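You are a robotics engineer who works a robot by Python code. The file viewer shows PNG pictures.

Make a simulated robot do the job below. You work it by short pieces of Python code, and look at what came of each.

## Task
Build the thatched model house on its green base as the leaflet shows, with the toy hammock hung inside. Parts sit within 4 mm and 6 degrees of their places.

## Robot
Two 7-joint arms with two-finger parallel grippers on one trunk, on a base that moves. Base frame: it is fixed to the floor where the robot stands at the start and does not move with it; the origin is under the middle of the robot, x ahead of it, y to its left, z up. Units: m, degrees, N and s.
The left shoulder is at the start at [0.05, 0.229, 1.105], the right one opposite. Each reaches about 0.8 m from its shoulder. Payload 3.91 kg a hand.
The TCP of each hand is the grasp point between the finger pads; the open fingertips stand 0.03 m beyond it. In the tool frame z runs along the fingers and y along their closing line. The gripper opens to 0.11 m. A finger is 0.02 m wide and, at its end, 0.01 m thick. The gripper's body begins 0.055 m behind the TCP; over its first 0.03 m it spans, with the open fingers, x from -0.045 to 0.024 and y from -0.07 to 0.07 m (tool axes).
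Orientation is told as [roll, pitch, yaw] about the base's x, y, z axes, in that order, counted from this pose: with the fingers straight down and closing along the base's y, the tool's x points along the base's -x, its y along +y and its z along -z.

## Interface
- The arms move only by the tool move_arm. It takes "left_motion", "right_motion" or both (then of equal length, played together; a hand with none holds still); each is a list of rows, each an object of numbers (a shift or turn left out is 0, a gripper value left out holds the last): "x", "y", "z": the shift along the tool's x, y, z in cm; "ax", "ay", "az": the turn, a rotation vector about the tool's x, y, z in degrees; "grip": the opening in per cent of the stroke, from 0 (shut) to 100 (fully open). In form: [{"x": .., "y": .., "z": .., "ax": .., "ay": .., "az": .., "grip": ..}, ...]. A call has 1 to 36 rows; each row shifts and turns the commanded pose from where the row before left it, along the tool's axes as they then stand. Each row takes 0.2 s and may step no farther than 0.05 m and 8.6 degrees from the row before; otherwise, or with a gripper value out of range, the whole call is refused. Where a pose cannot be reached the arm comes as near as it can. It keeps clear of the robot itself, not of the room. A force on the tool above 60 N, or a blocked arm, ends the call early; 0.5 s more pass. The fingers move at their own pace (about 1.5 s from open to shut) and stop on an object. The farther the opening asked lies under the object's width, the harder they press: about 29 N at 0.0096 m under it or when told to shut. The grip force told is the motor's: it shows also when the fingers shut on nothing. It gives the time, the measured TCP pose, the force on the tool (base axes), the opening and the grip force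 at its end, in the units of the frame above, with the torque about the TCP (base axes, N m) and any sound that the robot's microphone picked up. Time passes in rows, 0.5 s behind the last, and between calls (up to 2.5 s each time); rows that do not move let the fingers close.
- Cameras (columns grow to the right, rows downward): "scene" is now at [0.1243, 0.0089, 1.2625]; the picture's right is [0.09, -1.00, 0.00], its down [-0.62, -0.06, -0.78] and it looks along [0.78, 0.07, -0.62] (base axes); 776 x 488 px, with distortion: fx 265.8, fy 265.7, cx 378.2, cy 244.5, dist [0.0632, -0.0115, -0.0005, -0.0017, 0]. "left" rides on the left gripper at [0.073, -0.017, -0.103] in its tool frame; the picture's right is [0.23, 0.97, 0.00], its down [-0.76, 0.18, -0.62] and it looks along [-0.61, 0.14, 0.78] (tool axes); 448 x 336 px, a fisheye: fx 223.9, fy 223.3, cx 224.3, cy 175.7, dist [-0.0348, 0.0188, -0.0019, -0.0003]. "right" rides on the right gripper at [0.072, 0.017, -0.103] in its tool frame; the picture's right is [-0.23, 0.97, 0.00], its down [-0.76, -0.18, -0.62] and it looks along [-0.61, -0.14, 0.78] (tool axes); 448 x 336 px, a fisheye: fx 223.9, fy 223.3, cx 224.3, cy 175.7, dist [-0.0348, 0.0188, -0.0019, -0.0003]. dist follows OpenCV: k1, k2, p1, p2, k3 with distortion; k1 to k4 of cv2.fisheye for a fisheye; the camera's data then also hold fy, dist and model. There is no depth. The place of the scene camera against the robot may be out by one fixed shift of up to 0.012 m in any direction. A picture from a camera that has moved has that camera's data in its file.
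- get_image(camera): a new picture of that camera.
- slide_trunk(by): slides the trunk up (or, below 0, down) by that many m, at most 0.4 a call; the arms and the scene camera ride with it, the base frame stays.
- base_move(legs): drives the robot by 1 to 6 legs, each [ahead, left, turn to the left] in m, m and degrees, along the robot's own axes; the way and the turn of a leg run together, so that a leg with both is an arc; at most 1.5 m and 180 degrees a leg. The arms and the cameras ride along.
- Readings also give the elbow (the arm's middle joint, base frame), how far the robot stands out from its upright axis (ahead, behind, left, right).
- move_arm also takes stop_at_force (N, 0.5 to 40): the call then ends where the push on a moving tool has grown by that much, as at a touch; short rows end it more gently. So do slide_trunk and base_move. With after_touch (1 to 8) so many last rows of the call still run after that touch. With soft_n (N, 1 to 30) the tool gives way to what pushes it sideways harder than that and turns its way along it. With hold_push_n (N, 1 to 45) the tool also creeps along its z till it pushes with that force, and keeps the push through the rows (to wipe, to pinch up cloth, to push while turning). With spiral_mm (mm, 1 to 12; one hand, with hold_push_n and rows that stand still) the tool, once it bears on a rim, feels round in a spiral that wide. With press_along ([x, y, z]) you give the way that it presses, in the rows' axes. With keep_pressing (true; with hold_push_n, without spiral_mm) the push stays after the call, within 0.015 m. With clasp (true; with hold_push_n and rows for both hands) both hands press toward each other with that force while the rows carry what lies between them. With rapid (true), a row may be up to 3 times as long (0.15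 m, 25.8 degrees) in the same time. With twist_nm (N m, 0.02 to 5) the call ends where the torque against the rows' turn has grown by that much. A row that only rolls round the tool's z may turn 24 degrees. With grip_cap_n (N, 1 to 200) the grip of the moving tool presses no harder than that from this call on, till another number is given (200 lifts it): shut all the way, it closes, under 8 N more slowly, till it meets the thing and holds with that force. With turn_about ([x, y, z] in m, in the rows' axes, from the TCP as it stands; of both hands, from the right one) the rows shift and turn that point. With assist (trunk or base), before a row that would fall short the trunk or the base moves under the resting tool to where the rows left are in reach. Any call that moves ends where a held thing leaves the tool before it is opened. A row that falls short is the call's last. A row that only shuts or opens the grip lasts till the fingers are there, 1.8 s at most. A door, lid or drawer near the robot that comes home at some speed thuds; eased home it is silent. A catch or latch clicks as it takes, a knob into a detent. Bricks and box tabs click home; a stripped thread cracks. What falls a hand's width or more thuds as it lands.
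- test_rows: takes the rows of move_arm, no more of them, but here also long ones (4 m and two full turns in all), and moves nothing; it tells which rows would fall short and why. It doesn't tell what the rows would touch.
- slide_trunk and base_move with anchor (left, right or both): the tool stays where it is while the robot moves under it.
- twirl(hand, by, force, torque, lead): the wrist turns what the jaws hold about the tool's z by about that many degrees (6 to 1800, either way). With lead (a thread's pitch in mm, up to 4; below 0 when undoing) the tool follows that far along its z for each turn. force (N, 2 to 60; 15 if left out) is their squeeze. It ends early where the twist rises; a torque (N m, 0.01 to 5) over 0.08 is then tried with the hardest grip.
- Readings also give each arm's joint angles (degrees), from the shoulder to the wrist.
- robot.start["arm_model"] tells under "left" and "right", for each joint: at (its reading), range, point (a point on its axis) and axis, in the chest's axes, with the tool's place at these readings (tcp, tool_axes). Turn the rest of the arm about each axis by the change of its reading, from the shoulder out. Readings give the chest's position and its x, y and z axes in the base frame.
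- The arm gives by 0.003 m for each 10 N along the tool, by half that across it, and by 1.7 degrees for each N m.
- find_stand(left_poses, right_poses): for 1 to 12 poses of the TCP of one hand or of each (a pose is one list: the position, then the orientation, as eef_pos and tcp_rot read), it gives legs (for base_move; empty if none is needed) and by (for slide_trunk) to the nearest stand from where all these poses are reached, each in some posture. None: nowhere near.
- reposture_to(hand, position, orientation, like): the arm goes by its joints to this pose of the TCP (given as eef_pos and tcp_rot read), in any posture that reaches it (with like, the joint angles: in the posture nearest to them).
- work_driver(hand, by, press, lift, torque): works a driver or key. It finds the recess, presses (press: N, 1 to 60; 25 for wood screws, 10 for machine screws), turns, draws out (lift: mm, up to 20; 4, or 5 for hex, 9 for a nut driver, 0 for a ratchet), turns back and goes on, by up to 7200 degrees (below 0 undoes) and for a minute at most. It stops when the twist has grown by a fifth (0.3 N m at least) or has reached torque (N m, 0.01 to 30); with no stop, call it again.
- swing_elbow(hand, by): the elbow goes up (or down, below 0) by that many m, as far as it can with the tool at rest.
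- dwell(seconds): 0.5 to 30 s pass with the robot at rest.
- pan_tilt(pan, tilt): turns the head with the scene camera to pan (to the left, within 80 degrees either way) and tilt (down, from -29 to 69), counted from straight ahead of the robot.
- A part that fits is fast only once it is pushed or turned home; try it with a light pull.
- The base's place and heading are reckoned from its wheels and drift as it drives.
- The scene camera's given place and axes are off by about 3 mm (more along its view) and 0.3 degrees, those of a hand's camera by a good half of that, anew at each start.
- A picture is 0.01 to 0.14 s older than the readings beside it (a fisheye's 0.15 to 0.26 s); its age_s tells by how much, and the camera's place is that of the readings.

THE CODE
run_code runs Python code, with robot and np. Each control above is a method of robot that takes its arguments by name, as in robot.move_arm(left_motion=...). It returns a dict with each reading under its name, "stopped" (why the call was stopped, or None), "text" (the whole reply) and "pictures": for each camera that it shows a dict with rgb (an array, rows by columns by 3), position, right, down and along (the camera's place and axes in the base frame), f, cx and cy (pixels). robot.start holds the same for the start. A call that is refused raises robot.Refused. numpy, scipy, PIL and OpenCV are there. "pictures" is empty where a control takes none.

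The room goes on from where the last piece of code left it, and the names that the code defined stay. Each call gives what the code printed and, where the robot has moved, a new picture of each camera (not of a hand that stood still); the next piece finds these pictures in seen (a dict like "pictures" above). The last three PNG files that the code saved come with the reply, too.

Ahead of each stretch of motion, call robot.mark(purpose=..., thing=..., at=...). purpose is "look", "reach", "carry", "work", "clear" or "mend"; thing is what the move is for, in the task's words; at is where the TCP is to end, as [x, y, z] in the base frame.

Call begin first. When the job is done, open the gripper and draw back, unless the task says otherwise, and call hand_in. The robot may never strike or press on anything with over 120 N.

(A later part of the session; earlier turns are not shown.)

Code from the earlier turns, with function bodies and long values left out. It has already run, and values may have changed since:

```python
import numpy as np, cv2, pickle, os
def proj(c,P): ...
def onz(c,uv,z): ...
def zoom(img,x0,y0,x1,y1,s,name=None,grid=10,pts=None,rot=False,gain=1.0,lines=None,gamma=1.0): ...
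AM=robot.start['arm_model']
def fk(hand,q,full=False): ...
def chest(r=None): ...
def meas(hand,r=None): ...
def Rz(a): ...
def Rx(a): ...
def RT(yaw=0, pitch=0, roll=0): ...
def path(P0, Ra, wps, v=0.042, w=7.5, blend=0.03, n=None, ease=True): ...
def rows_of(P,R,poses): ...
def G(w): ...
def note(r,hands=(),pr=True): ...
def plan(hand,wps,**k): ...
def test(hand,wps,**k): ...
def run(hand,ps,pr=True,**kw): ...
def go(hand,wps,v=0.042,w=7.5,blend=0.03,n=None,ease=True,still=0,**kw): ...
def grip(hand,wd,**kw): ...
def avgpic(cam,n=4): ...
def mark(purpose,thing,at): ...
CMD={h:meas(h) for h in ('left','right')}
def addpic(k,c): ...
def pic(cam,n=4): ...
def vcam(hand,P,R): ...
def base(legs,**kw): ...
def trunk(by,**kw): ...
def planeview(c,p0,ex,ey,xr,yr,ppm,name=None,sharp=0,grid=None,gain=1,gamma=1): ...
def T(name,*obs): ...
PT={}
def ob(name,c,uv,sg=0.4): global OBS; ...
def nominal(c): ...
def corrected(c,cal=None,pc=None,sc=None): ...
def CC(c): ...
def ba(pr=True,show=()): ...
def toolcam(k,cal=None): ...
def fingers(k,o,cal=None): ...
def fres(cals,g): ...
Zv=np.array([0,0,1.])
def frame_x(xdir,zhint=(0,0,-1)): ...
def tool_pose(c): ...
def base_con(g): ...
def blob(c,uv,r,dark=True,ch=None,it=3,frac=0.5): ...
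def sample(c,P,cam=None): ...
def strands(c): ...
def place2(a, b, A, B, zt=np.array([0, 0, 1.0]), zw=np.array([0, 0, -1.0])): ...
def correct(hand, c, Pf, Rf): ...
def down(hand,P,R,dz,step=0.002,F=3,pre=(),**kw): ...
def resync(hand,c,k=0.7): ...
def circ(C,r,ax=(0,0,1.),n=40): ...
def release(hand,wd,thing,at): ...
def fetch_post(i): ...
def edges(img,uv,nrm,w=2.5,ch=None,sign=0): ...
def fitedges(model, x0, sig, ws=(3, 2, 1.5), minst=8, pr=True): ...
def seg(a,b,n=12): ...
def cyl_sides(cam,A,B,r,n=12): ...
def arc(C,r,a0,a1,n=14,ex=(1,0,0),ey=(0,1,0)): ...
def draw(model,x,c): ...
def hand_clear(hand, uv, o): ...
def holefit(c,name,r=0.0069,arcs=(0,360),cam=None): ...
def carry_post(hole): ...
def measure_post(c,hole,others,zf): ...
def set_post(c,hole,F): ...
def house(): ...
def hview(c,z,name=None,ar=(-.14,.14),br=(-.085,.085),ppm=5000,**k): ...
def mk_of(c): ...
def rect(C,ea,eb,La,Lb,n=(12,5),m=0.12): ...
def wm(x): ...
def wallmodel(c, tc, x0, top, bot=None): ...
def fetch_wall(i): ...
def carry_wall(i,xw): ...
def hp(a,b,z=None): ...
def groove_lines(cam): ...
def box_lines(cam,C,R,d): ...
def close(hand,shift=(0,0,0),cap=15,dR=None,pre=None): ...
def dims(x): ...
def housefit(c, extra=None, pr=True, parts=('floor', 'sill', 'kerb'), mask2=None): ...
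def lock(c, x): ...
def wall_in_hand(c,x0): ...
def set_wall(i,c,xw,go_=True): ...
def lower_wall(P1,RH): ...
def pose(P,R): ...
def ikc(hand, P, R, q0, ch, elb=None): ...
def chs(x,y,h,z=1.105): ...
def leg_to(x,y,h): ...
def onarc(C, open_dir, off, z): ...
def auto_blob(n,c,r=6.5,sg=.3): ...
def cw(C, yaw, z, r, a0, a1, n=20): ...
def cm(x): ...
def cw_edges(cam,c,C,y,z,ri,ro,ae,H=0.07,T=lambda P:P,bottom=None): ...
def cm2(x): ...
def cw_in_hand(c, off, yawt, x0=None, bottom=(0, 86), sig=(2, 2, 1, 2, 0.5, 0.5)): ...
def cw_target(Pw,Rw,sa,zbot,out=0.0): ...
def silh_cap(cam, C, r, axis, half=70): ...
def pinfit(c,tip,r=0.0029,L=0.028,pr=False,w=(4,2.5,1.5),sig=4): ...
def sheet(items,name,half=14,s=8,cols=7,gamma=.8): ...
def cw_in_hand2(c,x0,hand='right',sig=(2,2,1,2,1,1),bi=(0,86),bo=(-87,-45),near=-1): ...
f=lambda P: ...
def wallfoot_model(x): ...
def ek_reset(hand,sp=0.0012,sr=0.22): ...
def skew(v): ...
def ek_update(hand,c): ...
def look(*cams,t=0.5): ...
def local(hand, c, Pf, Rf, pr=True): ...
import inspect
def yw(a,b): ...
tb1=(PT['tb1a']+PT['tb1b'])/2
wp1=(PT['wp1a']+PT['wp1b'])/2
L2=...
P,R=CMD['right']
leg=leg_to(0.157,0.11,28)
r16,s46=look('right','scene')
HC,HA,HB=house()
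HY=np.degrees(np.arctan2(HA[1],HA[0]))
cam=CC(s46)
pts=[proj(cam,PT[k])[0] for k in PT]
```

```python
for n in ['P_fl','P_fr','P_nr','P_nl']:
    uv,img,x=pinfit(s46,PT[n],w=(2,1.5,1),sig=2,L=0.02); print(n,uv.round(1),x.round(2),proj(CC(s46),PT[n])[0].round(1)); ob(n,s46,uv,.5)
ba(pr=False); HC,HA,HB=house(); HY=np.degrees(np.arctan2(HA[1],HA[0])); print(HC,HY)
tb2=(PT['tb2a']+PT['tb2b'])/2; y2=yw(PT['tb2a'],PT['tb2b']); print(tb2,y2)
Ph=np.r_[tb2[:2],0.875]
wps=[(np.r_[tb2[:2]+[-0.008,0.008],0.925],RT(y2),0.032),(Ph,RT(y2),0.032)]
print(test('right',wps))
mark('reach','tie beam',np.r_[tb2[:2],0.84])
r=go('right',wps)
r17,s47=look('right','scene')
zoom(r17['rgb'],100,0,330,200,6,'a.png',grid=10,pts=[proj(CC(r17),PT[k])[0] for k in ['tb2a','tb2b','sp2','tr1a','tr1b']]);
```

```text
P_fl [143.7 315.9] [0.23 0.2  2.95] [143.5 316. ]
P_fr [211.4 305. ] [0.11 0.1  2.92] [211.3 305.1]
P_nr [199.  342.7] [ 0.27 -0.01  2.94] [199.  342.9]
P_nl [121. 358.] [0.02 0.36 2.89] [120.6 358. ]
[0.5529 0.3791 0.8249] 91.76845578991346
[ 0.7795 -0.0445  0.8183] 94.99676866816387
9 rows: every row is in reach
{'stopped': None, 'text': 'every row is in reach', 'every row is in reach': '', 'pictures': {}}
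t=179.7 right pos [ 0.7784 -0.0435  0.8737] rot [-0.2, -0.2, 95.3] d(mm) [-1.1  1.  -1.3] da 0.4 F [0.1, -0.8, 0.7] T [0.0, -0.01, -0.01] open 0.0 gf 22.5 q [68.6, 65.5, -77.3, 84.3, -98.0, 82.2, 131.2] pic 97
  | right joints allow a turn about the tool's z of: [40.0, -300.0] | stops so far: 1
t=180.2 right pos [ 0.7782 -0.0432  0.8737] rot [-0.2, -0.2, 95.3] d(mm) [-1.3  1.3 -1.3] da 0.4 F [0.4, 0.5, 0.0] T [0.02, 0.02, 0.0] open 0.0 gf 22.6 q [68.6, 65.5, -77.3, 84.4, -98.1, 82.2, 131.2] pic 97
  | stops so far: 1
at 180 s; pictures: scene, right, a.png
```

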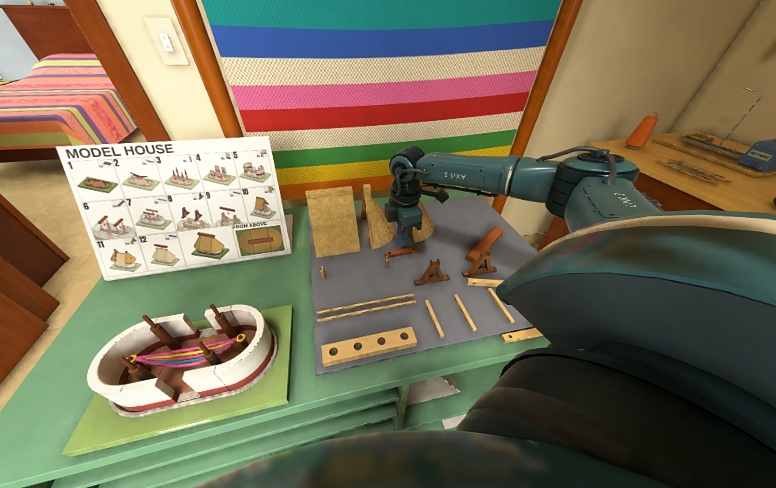

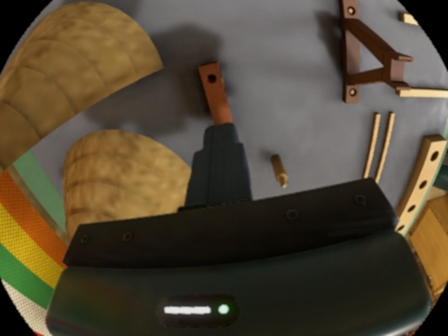

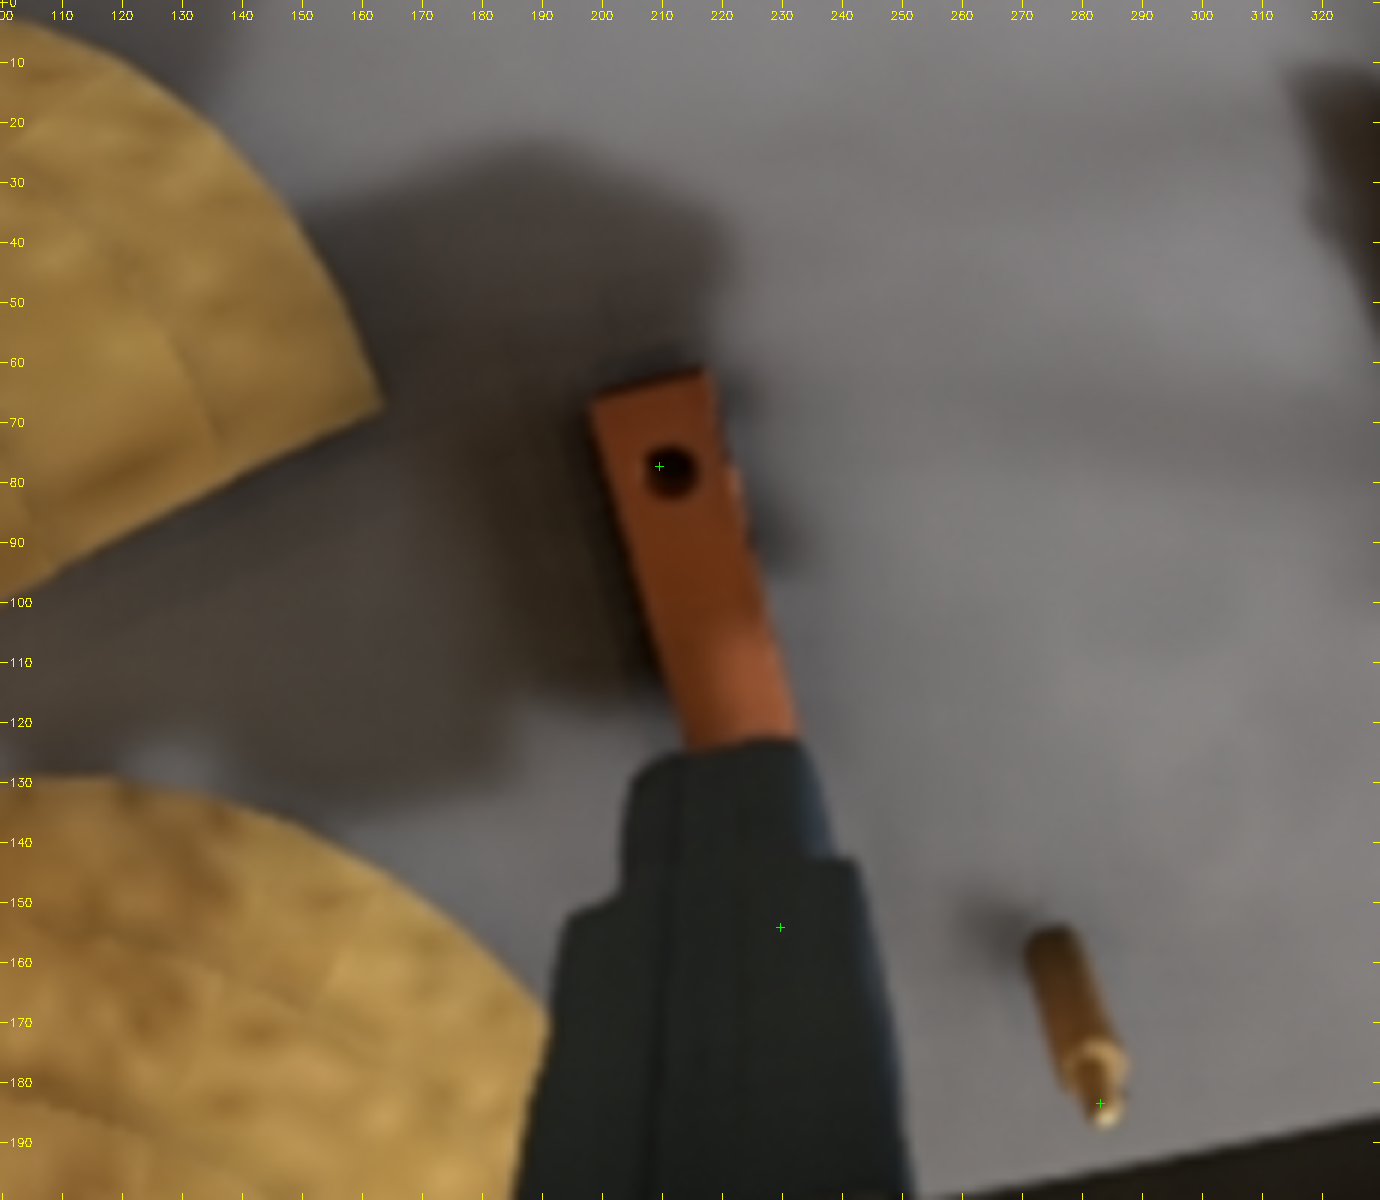

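```python
c=r17
uv,rad=blob(c,(211.4,78.4),6.5,ch=(1,0,0)); print(uv,rad); ob('tb2b',c,uv,.3)
for k in ['tr1a','tr1b']: print(k,proj(CC(c),PT[k])[0])
ob('sp2',c,(284.0,186.0),1.0)
zoom(c['rgb'],320,0,448,130,9,'a.png',grid=10,pts=[proj(CC(c),PT[k])[0] for k in ['tr1a','tr1b']],gamma=0.7)
zoom(s46['rgb'],380,240,425,265,24,'b.png',grid=5,pts=[proj(CC(s46),PT[k])[0] for k in ['tb2a','tb2b']],gamma=0.7);
```

```text
[211.495   78.0664] 4.421485290765364
tr1a [350.6584  91.0943]
tr1b [348.6243   8.7886]
at 180 s; pictures: a.png, b.png
```

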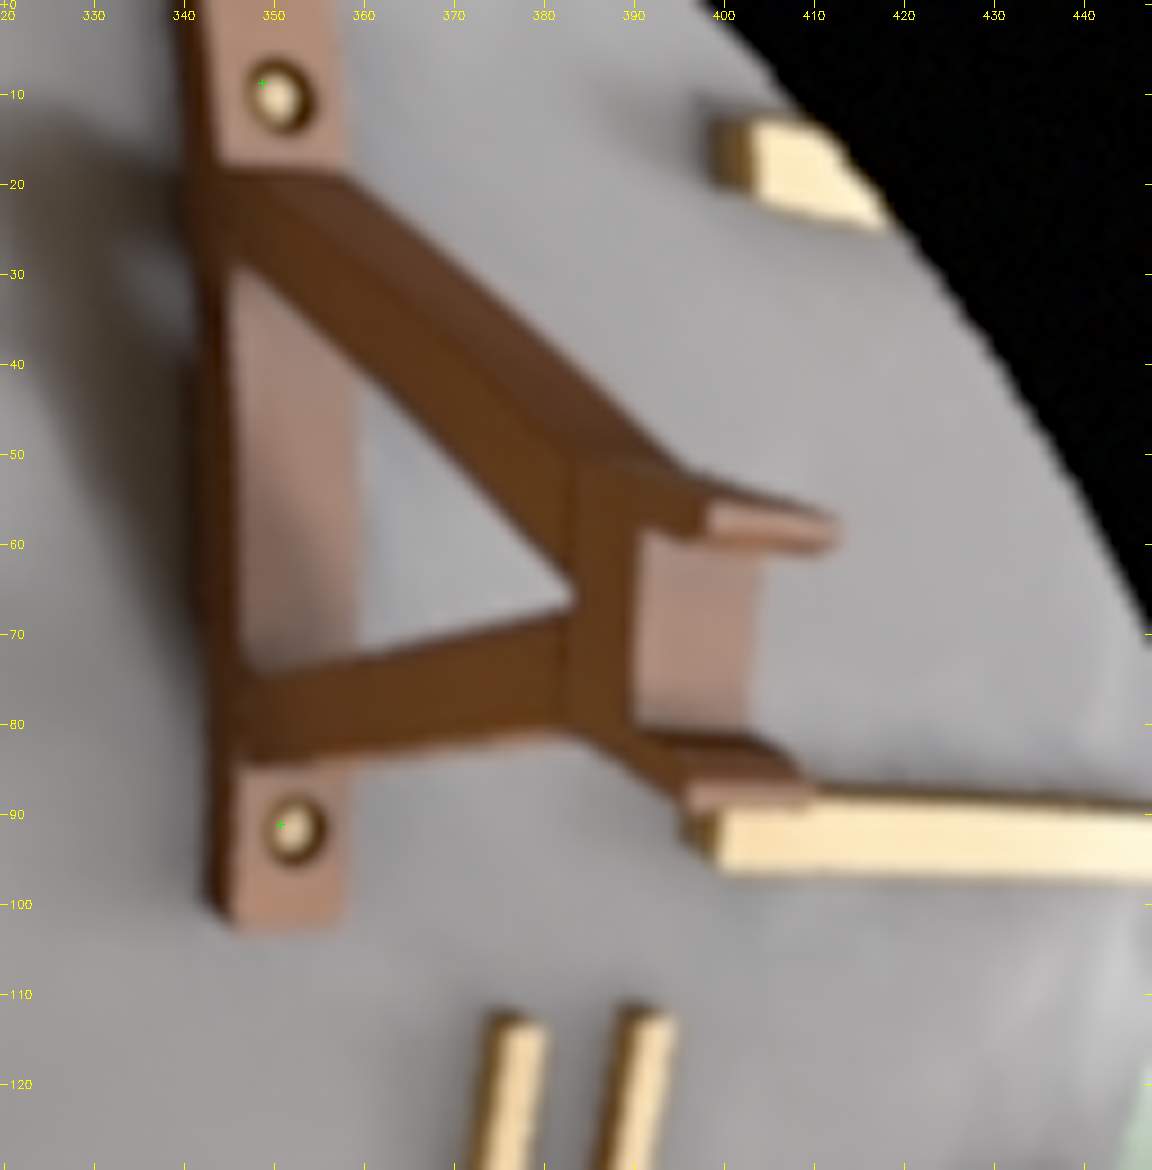

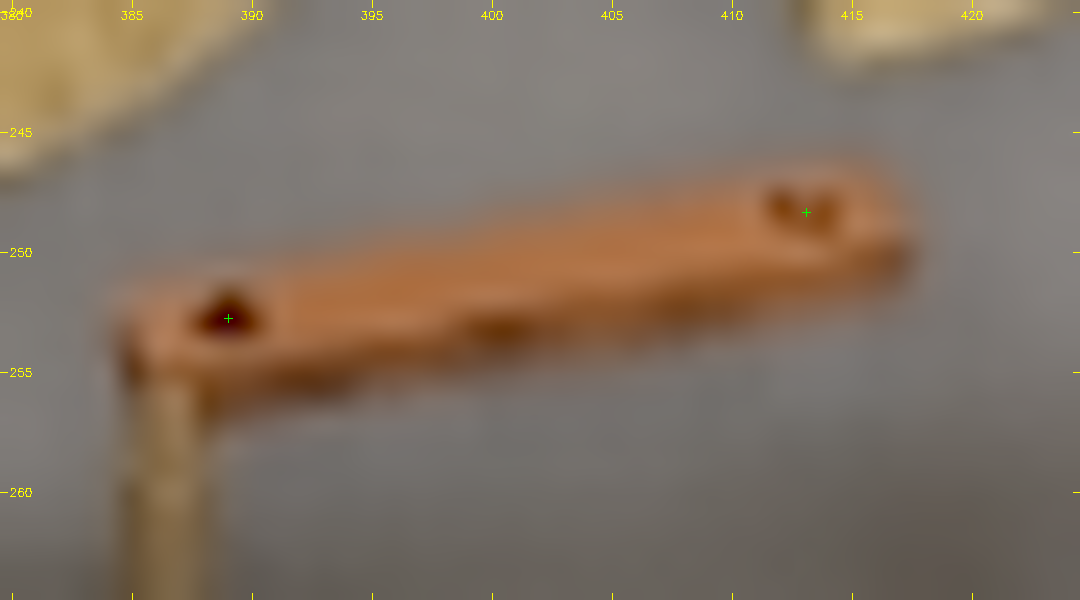

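```python
ob('tr1a',c,(352.3,91.7),.4); ob('tr1b',c,(350.7,10.3),.4)
ob('tb2a',s46,(389.0,252.6),.4); ob('tb2b',s46,(413.0,248.4),.4); ob('tr1a',s46,(418.0,281.1),.5); ob('tr1b',s46,(444.7,276.4),.5)
ba(show=('tb2a','tb2b','tr1a','tr1b','sp2'))
HC,HA,HB=house(); HY=np.degrees(np.arctan2(HA[1],HA[0]))
def beam_model(cam,c,C,R,L,W,S,rh,ends=(-1,1),holes=(-1,1),span=(-1,1),ch=None,mk=None):
    # top face of a beam with two holes; R's x runs along it, z is up
    o=dict(mask=mk or mk_of(c)); 
    if ch is not None: o['ch']=ch
    T=lambda p:np.array(p)@R.T+C; out=[]; im=c['rgb']
    for s in(-1,1): out.append((cam,im,T(seg([span[0]*(L/2-.002),s*W/2,0],[span[1]*(L/2-.002),s*W/2,0],30)),o))
    for s in ends: out.append((cam,im,T(seg([s*L/2,-W*.35,0],[s*L/2,W*.35,0],7)),o))
    for s in holes: out.append((cam,im,T(circ([s*S/2,0,0],rh,n=20)),o))
    return out
cam=CC(c); zt=PT['tb2b'][2]; tb2=(PT['tb2a']+PT['tb2b'])/2
m=lambda x:beam_model(cam,c,np.r_[tb2[:2]+x[:2]*1e-3,zt],Rz(y2+x[2]),x[3]*1e-3,x[4]*1e-3,0.068,x[5]*1e-3,ends=(-1,),holes=(-1,),span=(-1,0.05),ch=(1,-1,0))
x=fitedges(m,[0,0,0,88,14,3.4],[2,2,2,3,2,.5]); im=draw(m,x,c)
print(x,tb2)
zoom(im if isinstance(im,np.ndarray) else c['rgb'],180,50,250,135,12,'a.png',grid=10,lines=None if isinstance(im,np.ndarray) else im);
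```

```text
scene [-1.36  0.35 -1.17  0.33 -0.05 -0.07] +- [0.71 0.72 1.11 0.09 0.06 0.06]
left [-4.2   0.9   3.86 -0.14  0.05 -0.08] +- [0.41 0.24 0.86 0.08 0.07 0.06]
right [-2.29 -0.04 -0.11 -0.27  0.21  0.09] +- [0.45 0.34 0.85 0.09 0.08 0.08]
stands {0: [1.76, -0.42, 0.09], 1: [0.45, 0.32, 0.09], 2: [-1.44, 0.14, -0.09], 3: [-0.28, 0.23, -0.33], 4: [0.0, 0.0, 0.0]}
tb2a [ 0.776  -0.0101  0.8188] +- [0.7 0.7 1.2] [(7, [0.0, -0.2]), (5, [-0.1, 0.1]), (12, [0.0, 0.0]), (73, [0.2, 0.2]), (98, [0.0, 0.1])]
tb2b [ 0.7814 -0.0779  0.8188] +- [0.6 0.6 1.2] [(7, [0.0, 0.1]), (5, [-0.0, -0.1]), (73, [0.1, 0.0]), (99, [-0.0, 0.0]), (98, [0.1, 0.0])]
sp2 [0.7356 0.0048 0.8467] +- [0.6 0.7 1. ] [(7, [0.0, 0.0]), (5, [0.1, 0.5]), (8, [-0.7, -0.1]), (10, [0.1, 0.2]), (11, [-0.0, 0.1]), (99, [0.2, -1.1])]
e2_far [ 0.7666 -0.0179  0.8552] +- [0.7 0.8 1.6] [(11, [0.1, -0.1]), (10, [-1.7, -1.7]), (12, [0.0, 0.0])]
tr1a [ 0.6693 -0.0597  0.816 ] +- [0.6 0.6 1. ] [(10, [-0.1, 0.1]), (11, [0.0, 0.1]), (5, [-0.1, 0.1]), (8, [0.1, 0.0]), (99, [-0.2, 0.1]), (98, [0.2, 0.1])]
tr1b [ 0.6731 -0.1276  0.8166] +- [0.7 0.6 1.1] [(8, [-0.1, 0.1]), (3, [0.3, -0.0]), (5, [0.5, 0.2]), (73, [-0.2, 0.1]), (99, [-0.0, -0.1]), (98, [-0.0, -0.1])]
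fit [-0.16 -0.07  0.14 90.25 14.59  2.92] +- [0.09 0.12 0.19 0.34 0.08 0.08] res [(27, -0.0), (27, -0.0), (7, -0.0), (21, 0.0)]
[-0.1622 -0.0735  0.144  90.2467 14.5897  2.9181] [ 0.7787 -0.044   0.8188]
at 180 s; pictures: a.png
```

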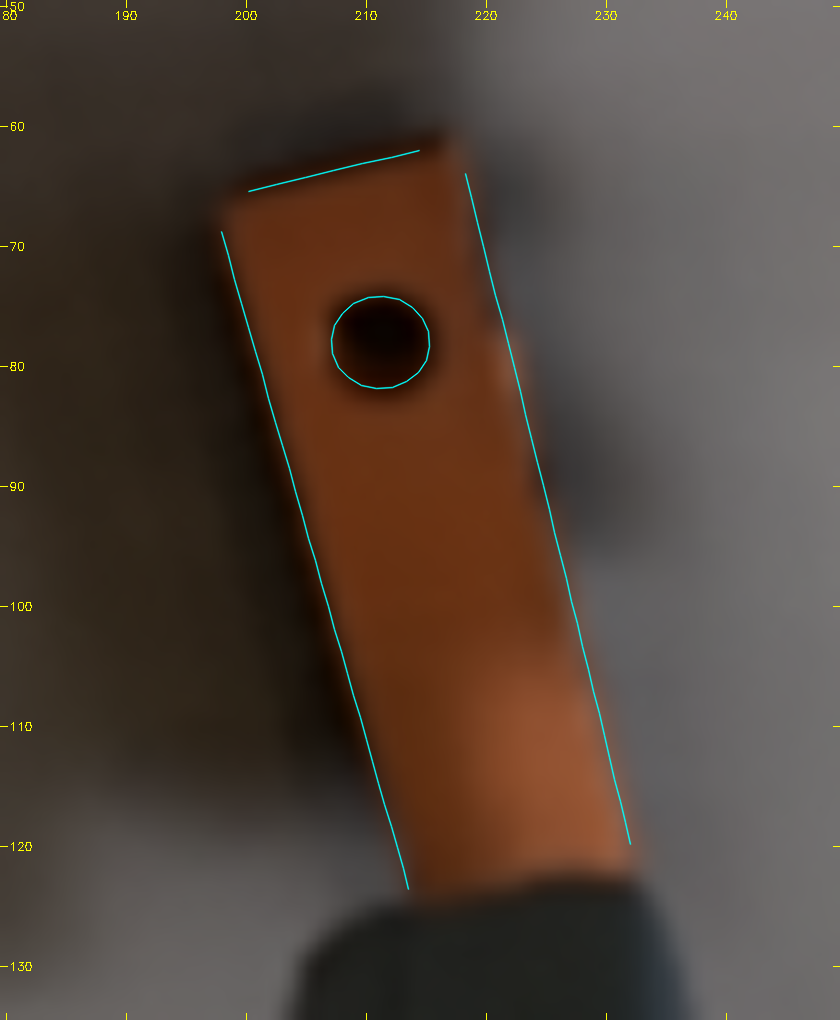

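```python
Cb=np.r_[tb2[:2]+x[:2]*1e-3,0.8405]; yb=y2+x[2]
P,R=local('right',c,Cb,RT(yb))
mark('reach','tie beam',P)
P0=CMD['right'][0]
ps=[(np.r_[P[:2],z],R,G(0.030)) for z in np.linspace(P0[2],P[2],8)[1:]]
r=run('right',ps,stop_at_force=4)
r18,s48=look('right','scene')
zoom(r18['rgb'],140,50,310,220,7,'a.png',grid=10,pts=[proj(CC(r18),PT[k])[0] for k in ['tb2a','tb2b','sp2']]);
```

```text
move by [  0.1  -1.2 -33.3] turn [-0.32  0.15 -0.09]
t=181.9 right pos [ 0.7784 -0.0447  0.8413] rot [0.2, 0.4, 94.9] d(mm) [-0.5 -0.3  0.4] da 0.3 F [0.1, -0.4, 0.0] T [-0.01, 0.0, -0.04] open 0.03 gf 0.0 q [65.4, 64.0, -78.4, 82.1, -99.4, 78.4, 131.2] pic 99
  | right joints allow a turn about the tool's z of: [40.0, -300.0] | stops so far: 1
t=182.4 right pos [ 0.7784 -0.0448  0.8416] rot [0.1, 0.4, 94.8] d(mm) [-0.5 -0.4  0.7] da 0.3 F [1.0, -0.2, -0.2] T [-0.02, -0.02, -0.01] open 0.03 gf 0.1 q [65.4, 64.0, -78.4, 82.2, -99.5, 78.4, 131.3] pic 99
  | stops so far: 1
at 182 s; pictures: scene, right, a.png
```

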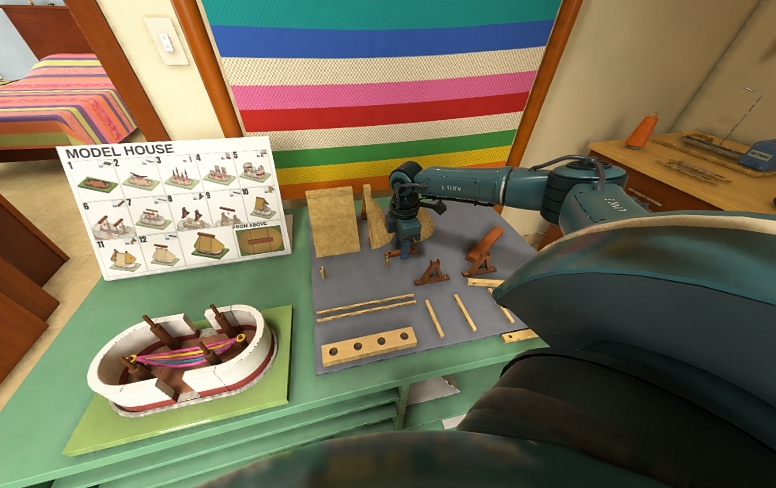

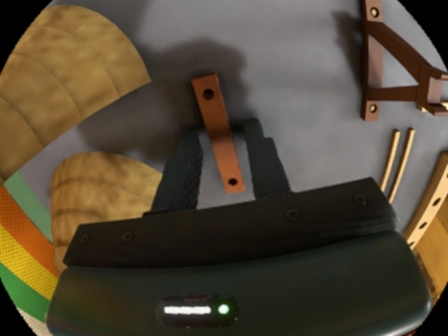

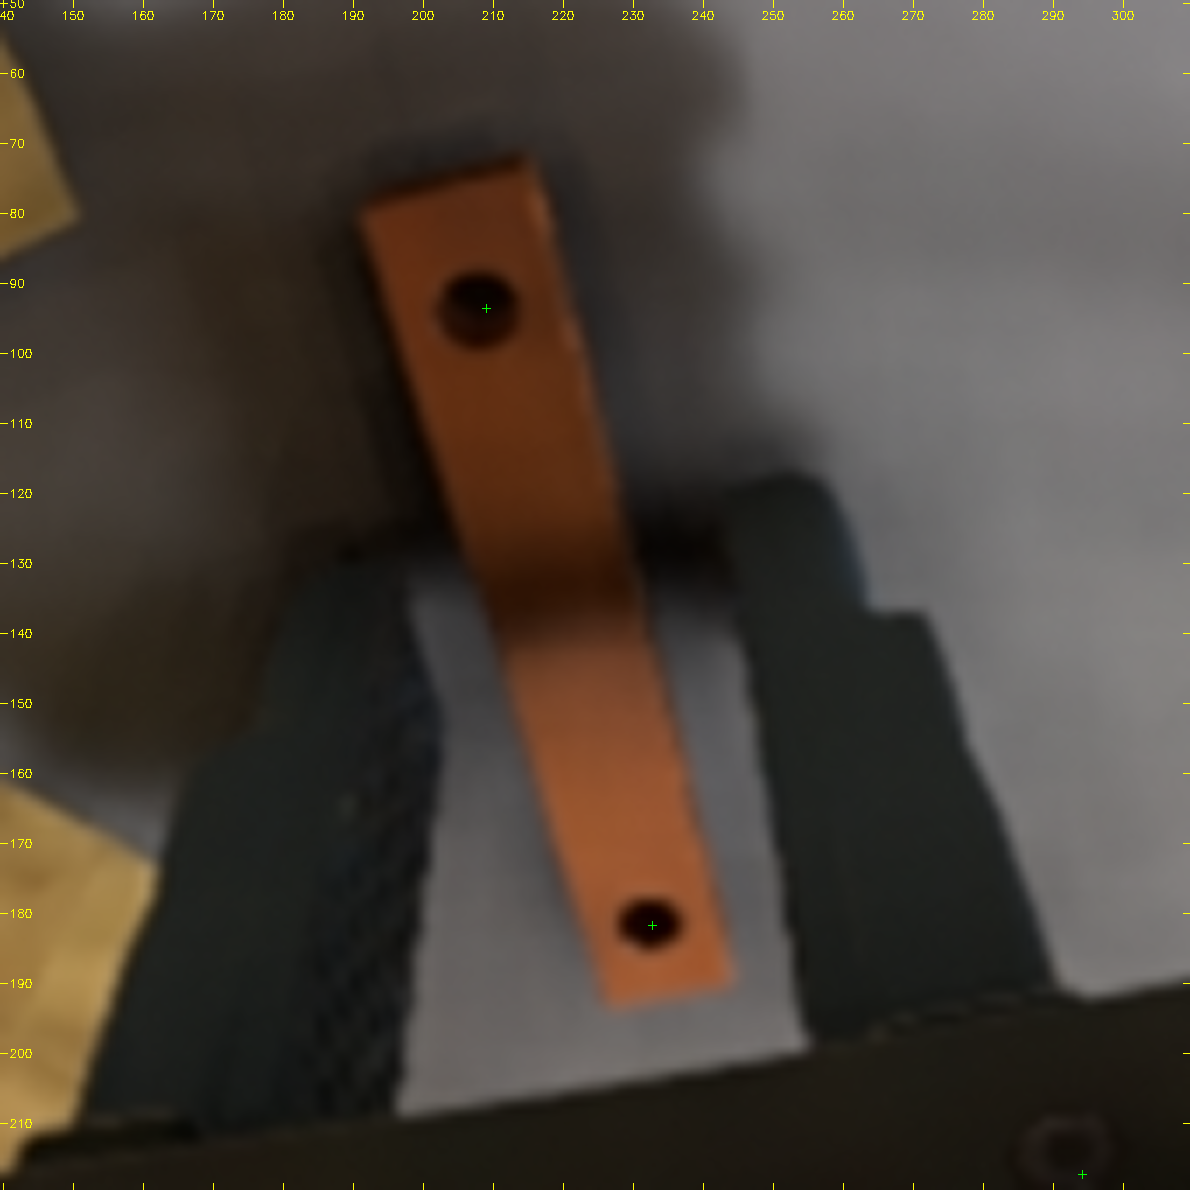

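```python
def holes_tool(c,uvs,S,rs=(8,7),ch=(1,0,0),z=None,hand='right'):
    # two holes of a level beam in the tool frame; their known spacing gives the depth
    tc=toolcam(hand); U=[]
    for u,rr in zip(uvs,rs):
        v,rad=blob(c,u,rr,ch=ch); U.append(v)
    f=lambda z:[onz(tc,u,z).reshape(-1)[:3] for u in U]
    d=lambda z:np.linalg.norm(np.subtract(*f(z)))
    zz=0.02+(S-d(0.02))/(d(0.03)-d(0.02))*0.01
    H=f(zz if z is None else z); print('uv',np.round(U,1).tolist(),'z by spacing',round(zz*1e3,1),'holes',np.round(np.array(H)*1e3,2).tolist())
    return H,U
H,U=holes_tool(r18,[(208,94),(232.4,181.5)],0.068,rs=(8.5,6.5))
ob('tb2b',r18,U[0],.3); ob('tb2a',r18,U[1],.3)
print(tool_pose(r18)[0][2]-PT['tb2a'][2])
```

```text
uv [[208.0, 93.7], [232.4, 181.4]] z by spacing 22.6 holes [[33.74, -0.52, 22.56], [-34.26, -0.43, 22.56]]
0.022118695112670617
at 182 s; pictures: none, as the robot has not moved
```

```python
mark('reach','tie beam',CMD['right'][0])
r=close('right',shift=(0,-0.0005,0.0006),cap=20)
P,R=CMD['right']
Rt=RT(HY+90); Ph=hp(0.048-0.012,0,0.9304+0.008+0.010+0.022)
wps=[(P+[0,0,0.085],R,None),(hp(-0.11,0.03,1.0),RT(HY+65),None),(hp(0.01,0,0.995),Rt,None),(Ph,Rt,None)]
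print(test('right',wps)['text'])
mark('carry','tie beam',hp(0.048,0,0.931))
r=go('right',wps)
r19,s49=look('right','scene')
PINS=['P_nr','P_fr','P_nl','P_fl']
zoom(r19['rgb'],80,20,380,230,4.5,'a.png',grid=10,pts=[proj(CC(r19),PT[k])[0] for k in PINS+['pegR','pegL']])
zoom(s49['rgb'],60,250,260,410,6,'b.png',grid=10,pts=[proj(CC(s49),PT[k])[0] for k in PINS]);
```

```text
t=183.7 right pos [ 0.7787 -0.0457  0.8406] rot [0.1, 0.4, 94.8] d(mm) [-0.6 -1.4  0.2] da 0.3 F [0.3, -0.2, 0.6] T [0.01, 0.02, -0.04] open 0.0131 gf 19.9 q [65.4, 63.9, -78.4, 81.8, -99.4, 78.3, 131.0] pic 101
  | right joints allow a turn about the tool's z of: [40.0, -300.0] | stops so far: 1
17 rows: every row is in reach
every row is in reach
t=187.6 right pos [0.5525 0.4159 0.9698] rot [-0.2, -0.2, -178.3] d(mm) [ 1.   0.6 -0.6] da 0.3 F [-0.3, 0.0, 0.4] T [0.03, 0.0, 0.0] open 0.0131 gf 19.5 q [85.4, -4.8, -81.5, 62.6, -97.9, 95.6, 93.1] pic 101
  | right joints allow a turn about the tool's z of: [80.0, -260.0] | stops so far: 1
t=188.1 right pos [0.5524 0.4158 0.9697] rot [-0.1, -0.2, -178.3] d(mm) [ 0.9  0.5 -0.7] da 0.2 F [-0.2, 0.0, -0.1] T [0.02, -0.02, 0.0] open 0.0131 gf 19.3 q [85.4, -4.8, -81.4, 62.7, -98.0, 95.6, 93.1] pic 101
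  | stops so far: 1
at 188 s; pictures: scene, right, a.png, b.png
```

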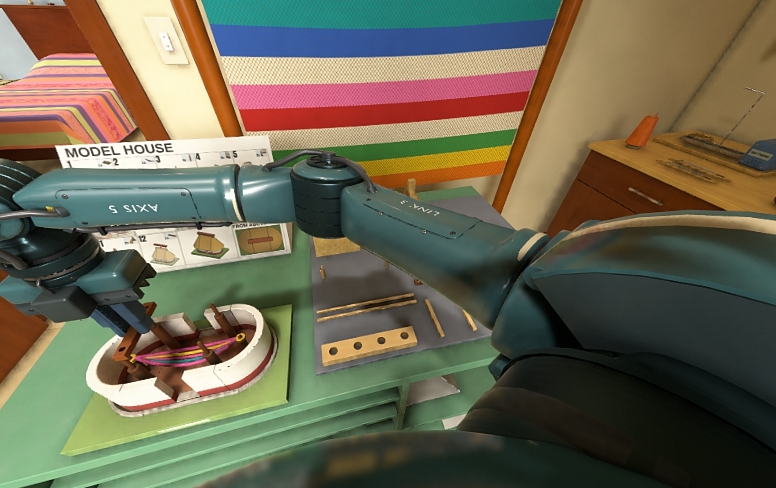

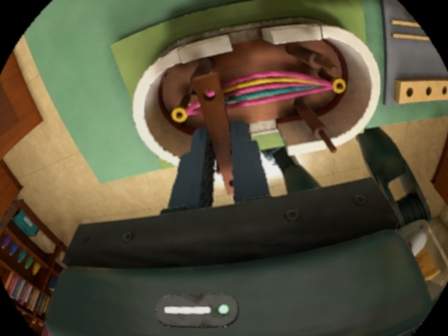

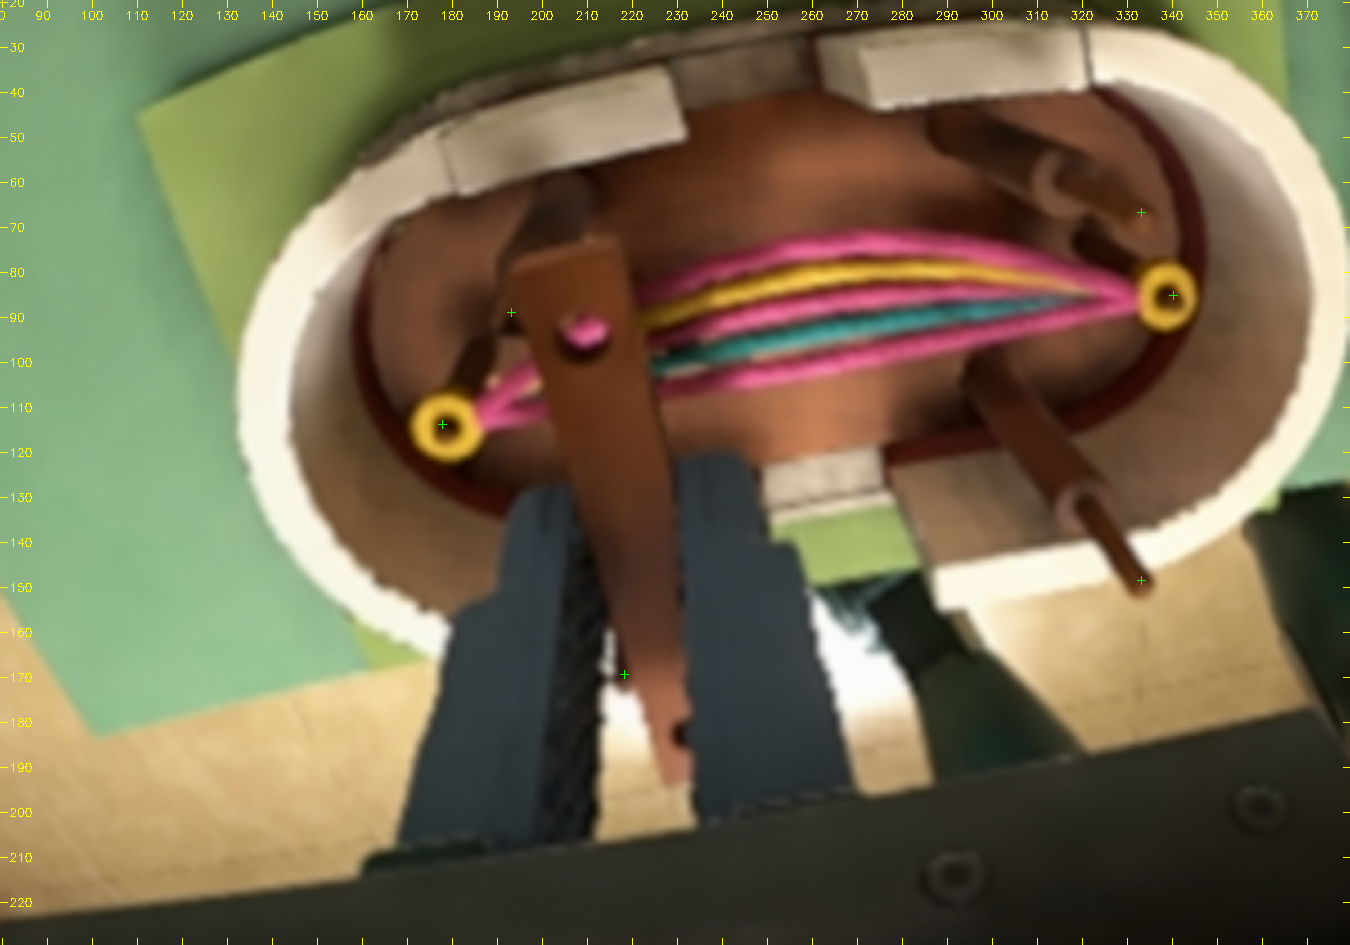

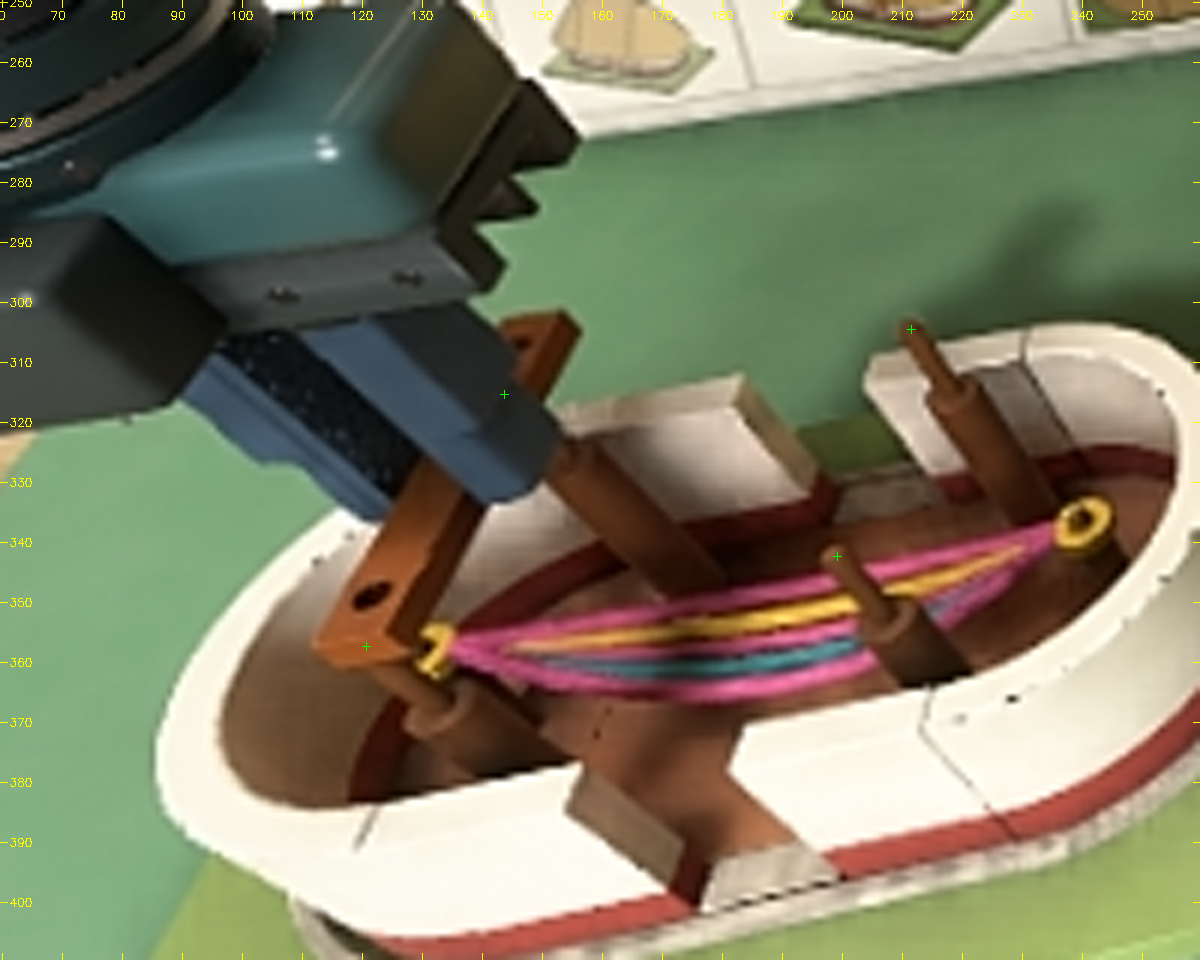

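```python
c=r19
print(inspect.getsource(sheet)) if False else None
pp=[proj(CC(c),PT[k])[0] for k in PINS]
zoom(c['rgb'],178,62,232,112,20,'a.png',grid=5,pts=pp,gamma=0.55)
zoom(c['rgb'],205,150,245,200,20,'b.png',grid=5,pts=pp,gamma=0.7)
zoom(c['rgb'],300,45,350,160,10,'c.png',grid=5,pts=pp,gamma=0.6);
for n in ['ft1','ft2','ft3']: print(n,proj(CC(c),PT[n])[0])
```

```text
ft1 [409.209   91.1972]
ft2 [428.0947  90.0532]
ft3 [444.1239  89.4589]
at 188 s; pictures: a.png, b.png, c.png
```

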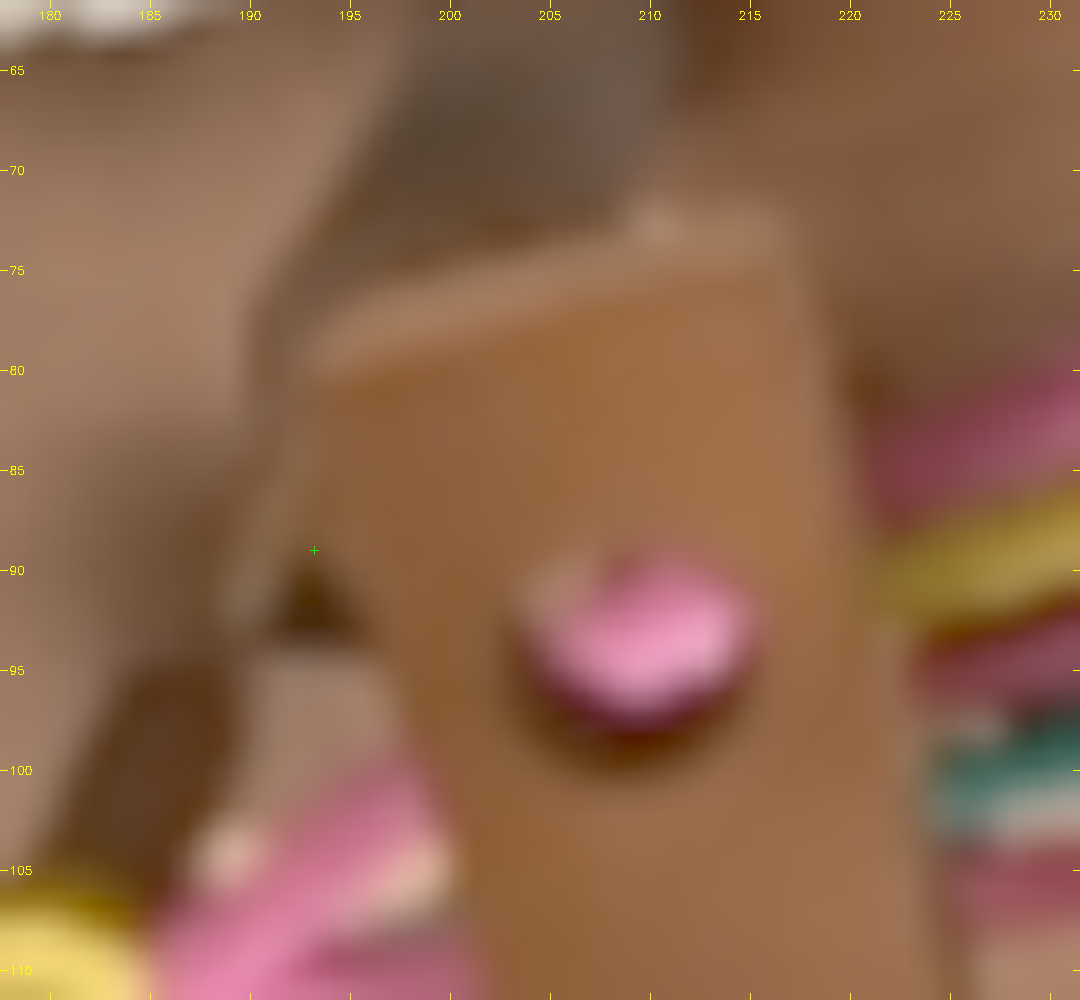

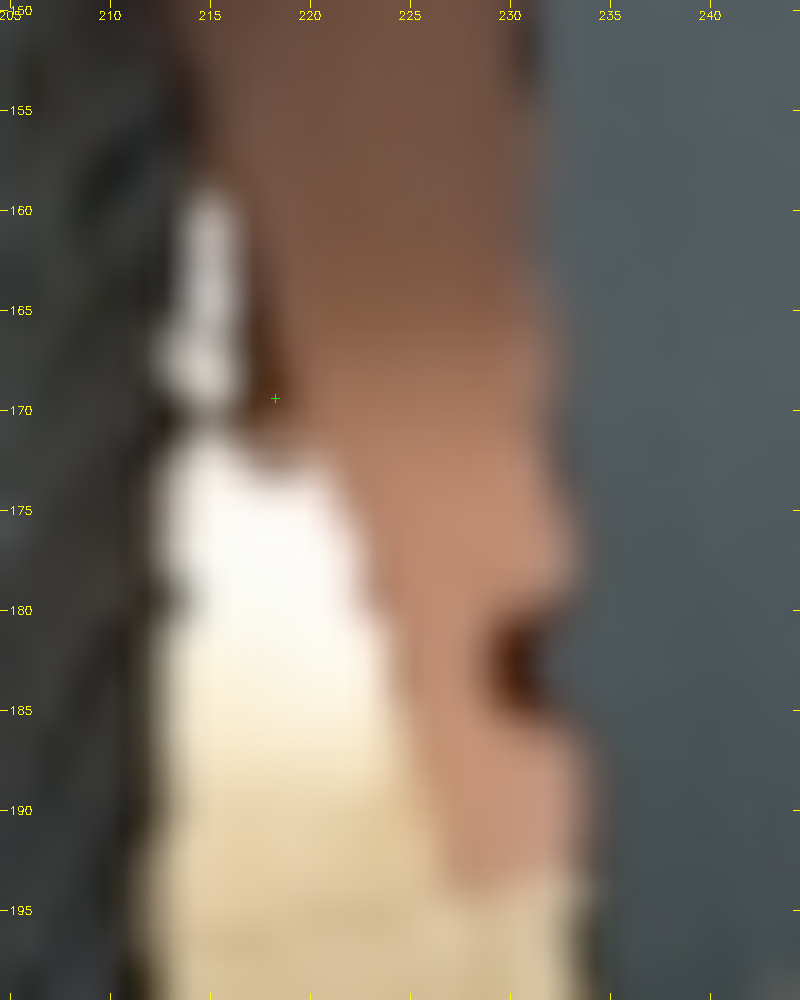

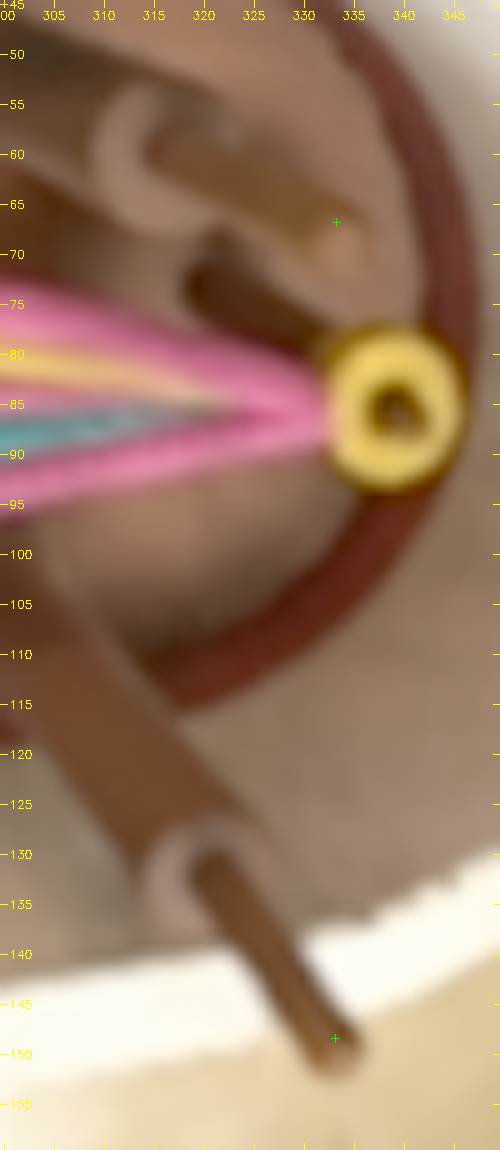

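```python
for n in ['P_nr','P_fr']:
    uv,img,x=pinfit(c,PT[n],w=(2.5,2,1.5),sig=2,L=0.022); print(n,uv.round(1),x.round(2),proj(CC(c),PT[n])[0].round(1)); 
ob('P_nr',c,(333.0,149.4),.4); ob('P_fr',c,(333.0,68.3),.5); ob('P_nl',c,(218.8,170.3),.5); ob('P_fl',c,(193.0,89.8),.7)
ob('pegR',c,(339.6,86.0),.7)
auto_blob('ft1',c,r=5.5,sg=.5)
ba(show=PINS)
tc=toolcam('right'); zt=0.0220
def beam_in_hand(c,L,W,S,z,x0=(0,0,0),rh=0.0035,hand='right',sig=(1,1,.5),ch=None,holes=(1,)):
    tc=toolcam(hand)
    m=lambda x:beam_model(tc,c,np.r_[x[:2]*1e-3,z],Rz(x[2]),L,W,S,rh,ends=(-1,1),holes=holes,ch=ch)
    x=fitedges(m,list(x0),list(sig)); C=np.r_[x[:2]*1e-3,z]; e=Rz(x[2])[:,0]
    return x,m,C+e*S/2,C-e*S/2
print(onz(tc,(209.3,94.6),zt)*1e3, onz(tc,(232.8,182.7),zt)*1e3)
x,m,ha,hb=beam_in_hand(c,0.09,0.014,0.068,zt)
zoom(c['rgb'],180,65,250,205,8,'a.png',grid=10,lines=draw(m,x,c),gamma=.7);
print(ha*1e3,hb*1e3, np.linalg.norm(PT['P_fl']-PT['P_nl']))
```

```text
P_nr [333.2 149.7] [-1.07 -0.13  2.67] [333.1 148.4]
P_fr [332.5  67.3] [-0.42 -0.51  2.74] [333.2  66.7]
ft1 103 [0.  0.7] 3.7
scene [-1.43  0.35 -1.03  0.33 -0.05 -0.09] +- [0.69 0.7  1.09 0.09 0.06 0.06]
left [-4.15  0.9   3.8  -0.14  0.05 -0.09] +- [0.4  0.24 0.85 0.08 0.07 0.06]
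right [-2.16  0.06 -0.24 -0.28  0.2   0.07] +- [0.42 0.33 0.83 0.08 0.07 0.07]
stands {0: [1.59, -0.73, 0.12], 1: [0.3, 0.04, 0.12], 2: [-1.6, 0.03, -0.07], 3: [-0.58, 0.11, -0.31], 4: [0.0, 0.0, 0.0]}
e2_far [ 0.7665 -0.0179  0.8552] +- [0.5 0.7 1.5] [(11, [0.2, -0.1]), (10, [-1.6, -1.6]), (12, [-0.0, 0.0])]
P_fl [0.5849 0.4281 0.9302] +- [0.5 0.5 0.9] [(38, [0.0, -0.1]), (71, [-0.1, 0.1]), (72, [0.0, 0.0]), (76, [-0.2, -0.3]), (74, [-0.1, -0.1]), (93, [-0.5, -0.1]), (98, [-0.1, 0.0]), (103, [0.3, 0.4])]
P_fr [0.5873 0.3326 0.9305] +- [0.5 0.4 0.9] [(48, [-0.1, 0.3]), (66, [0.1, -0.0]), (68, [0.1, -0.1]), (71, [-0.2, -0.2]), (82, [-0.2, -0.1]), (72, [0.0, -0.0]), (76, [-0.0, 0.1]), (74, [0.0, 0.2]), (93, [-0.2, -0.3]), (98, [-0.0, 0.0]), (103, [0.1, -0.3])]
P_nr [0.5198 0.3303 0.9303] +- [0.5 0.4 0.9] [(52, [-0.1, 0.0]), (62, [0.0, 0.0]), (71, [-0.1, 0.0]), (82, [0.3, 0.0]), (72, [-0.0, -0.0]), (76, [0.1, 0.8]), (74, [-0.1, -0.2]), (98, [0.1, 0.1]), (103, [-0.0, -0.1])]
P_nl [0.5165 0.4259 0.9303] +- [0.5 0.5 0.9] [(71, [0.0, 0.0]), (82, [0.1, -0.0]), (72, [0.0, 0.1]), (76, [-0.1, -0.2]), (74, [0.1, -0.1]), (98, [-0.2, -0.0]), (103, [-0.3, 0.0])]
[[33.2535  0.1897 22.    ]] [[-35.063   -0.2433  22.    ]]
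fit [1.28 0.31 0.24] +- [0.1  0.07 0.11] res [(14, 0.1), (8, -0.2), 0, (7, -0.3), (9, -0.7)]
[35.2828  0.4552 22.    ] [-32.7166   0.1675  22.    ] 0.06840316876755632
at 188 s; pictures: a.png
```

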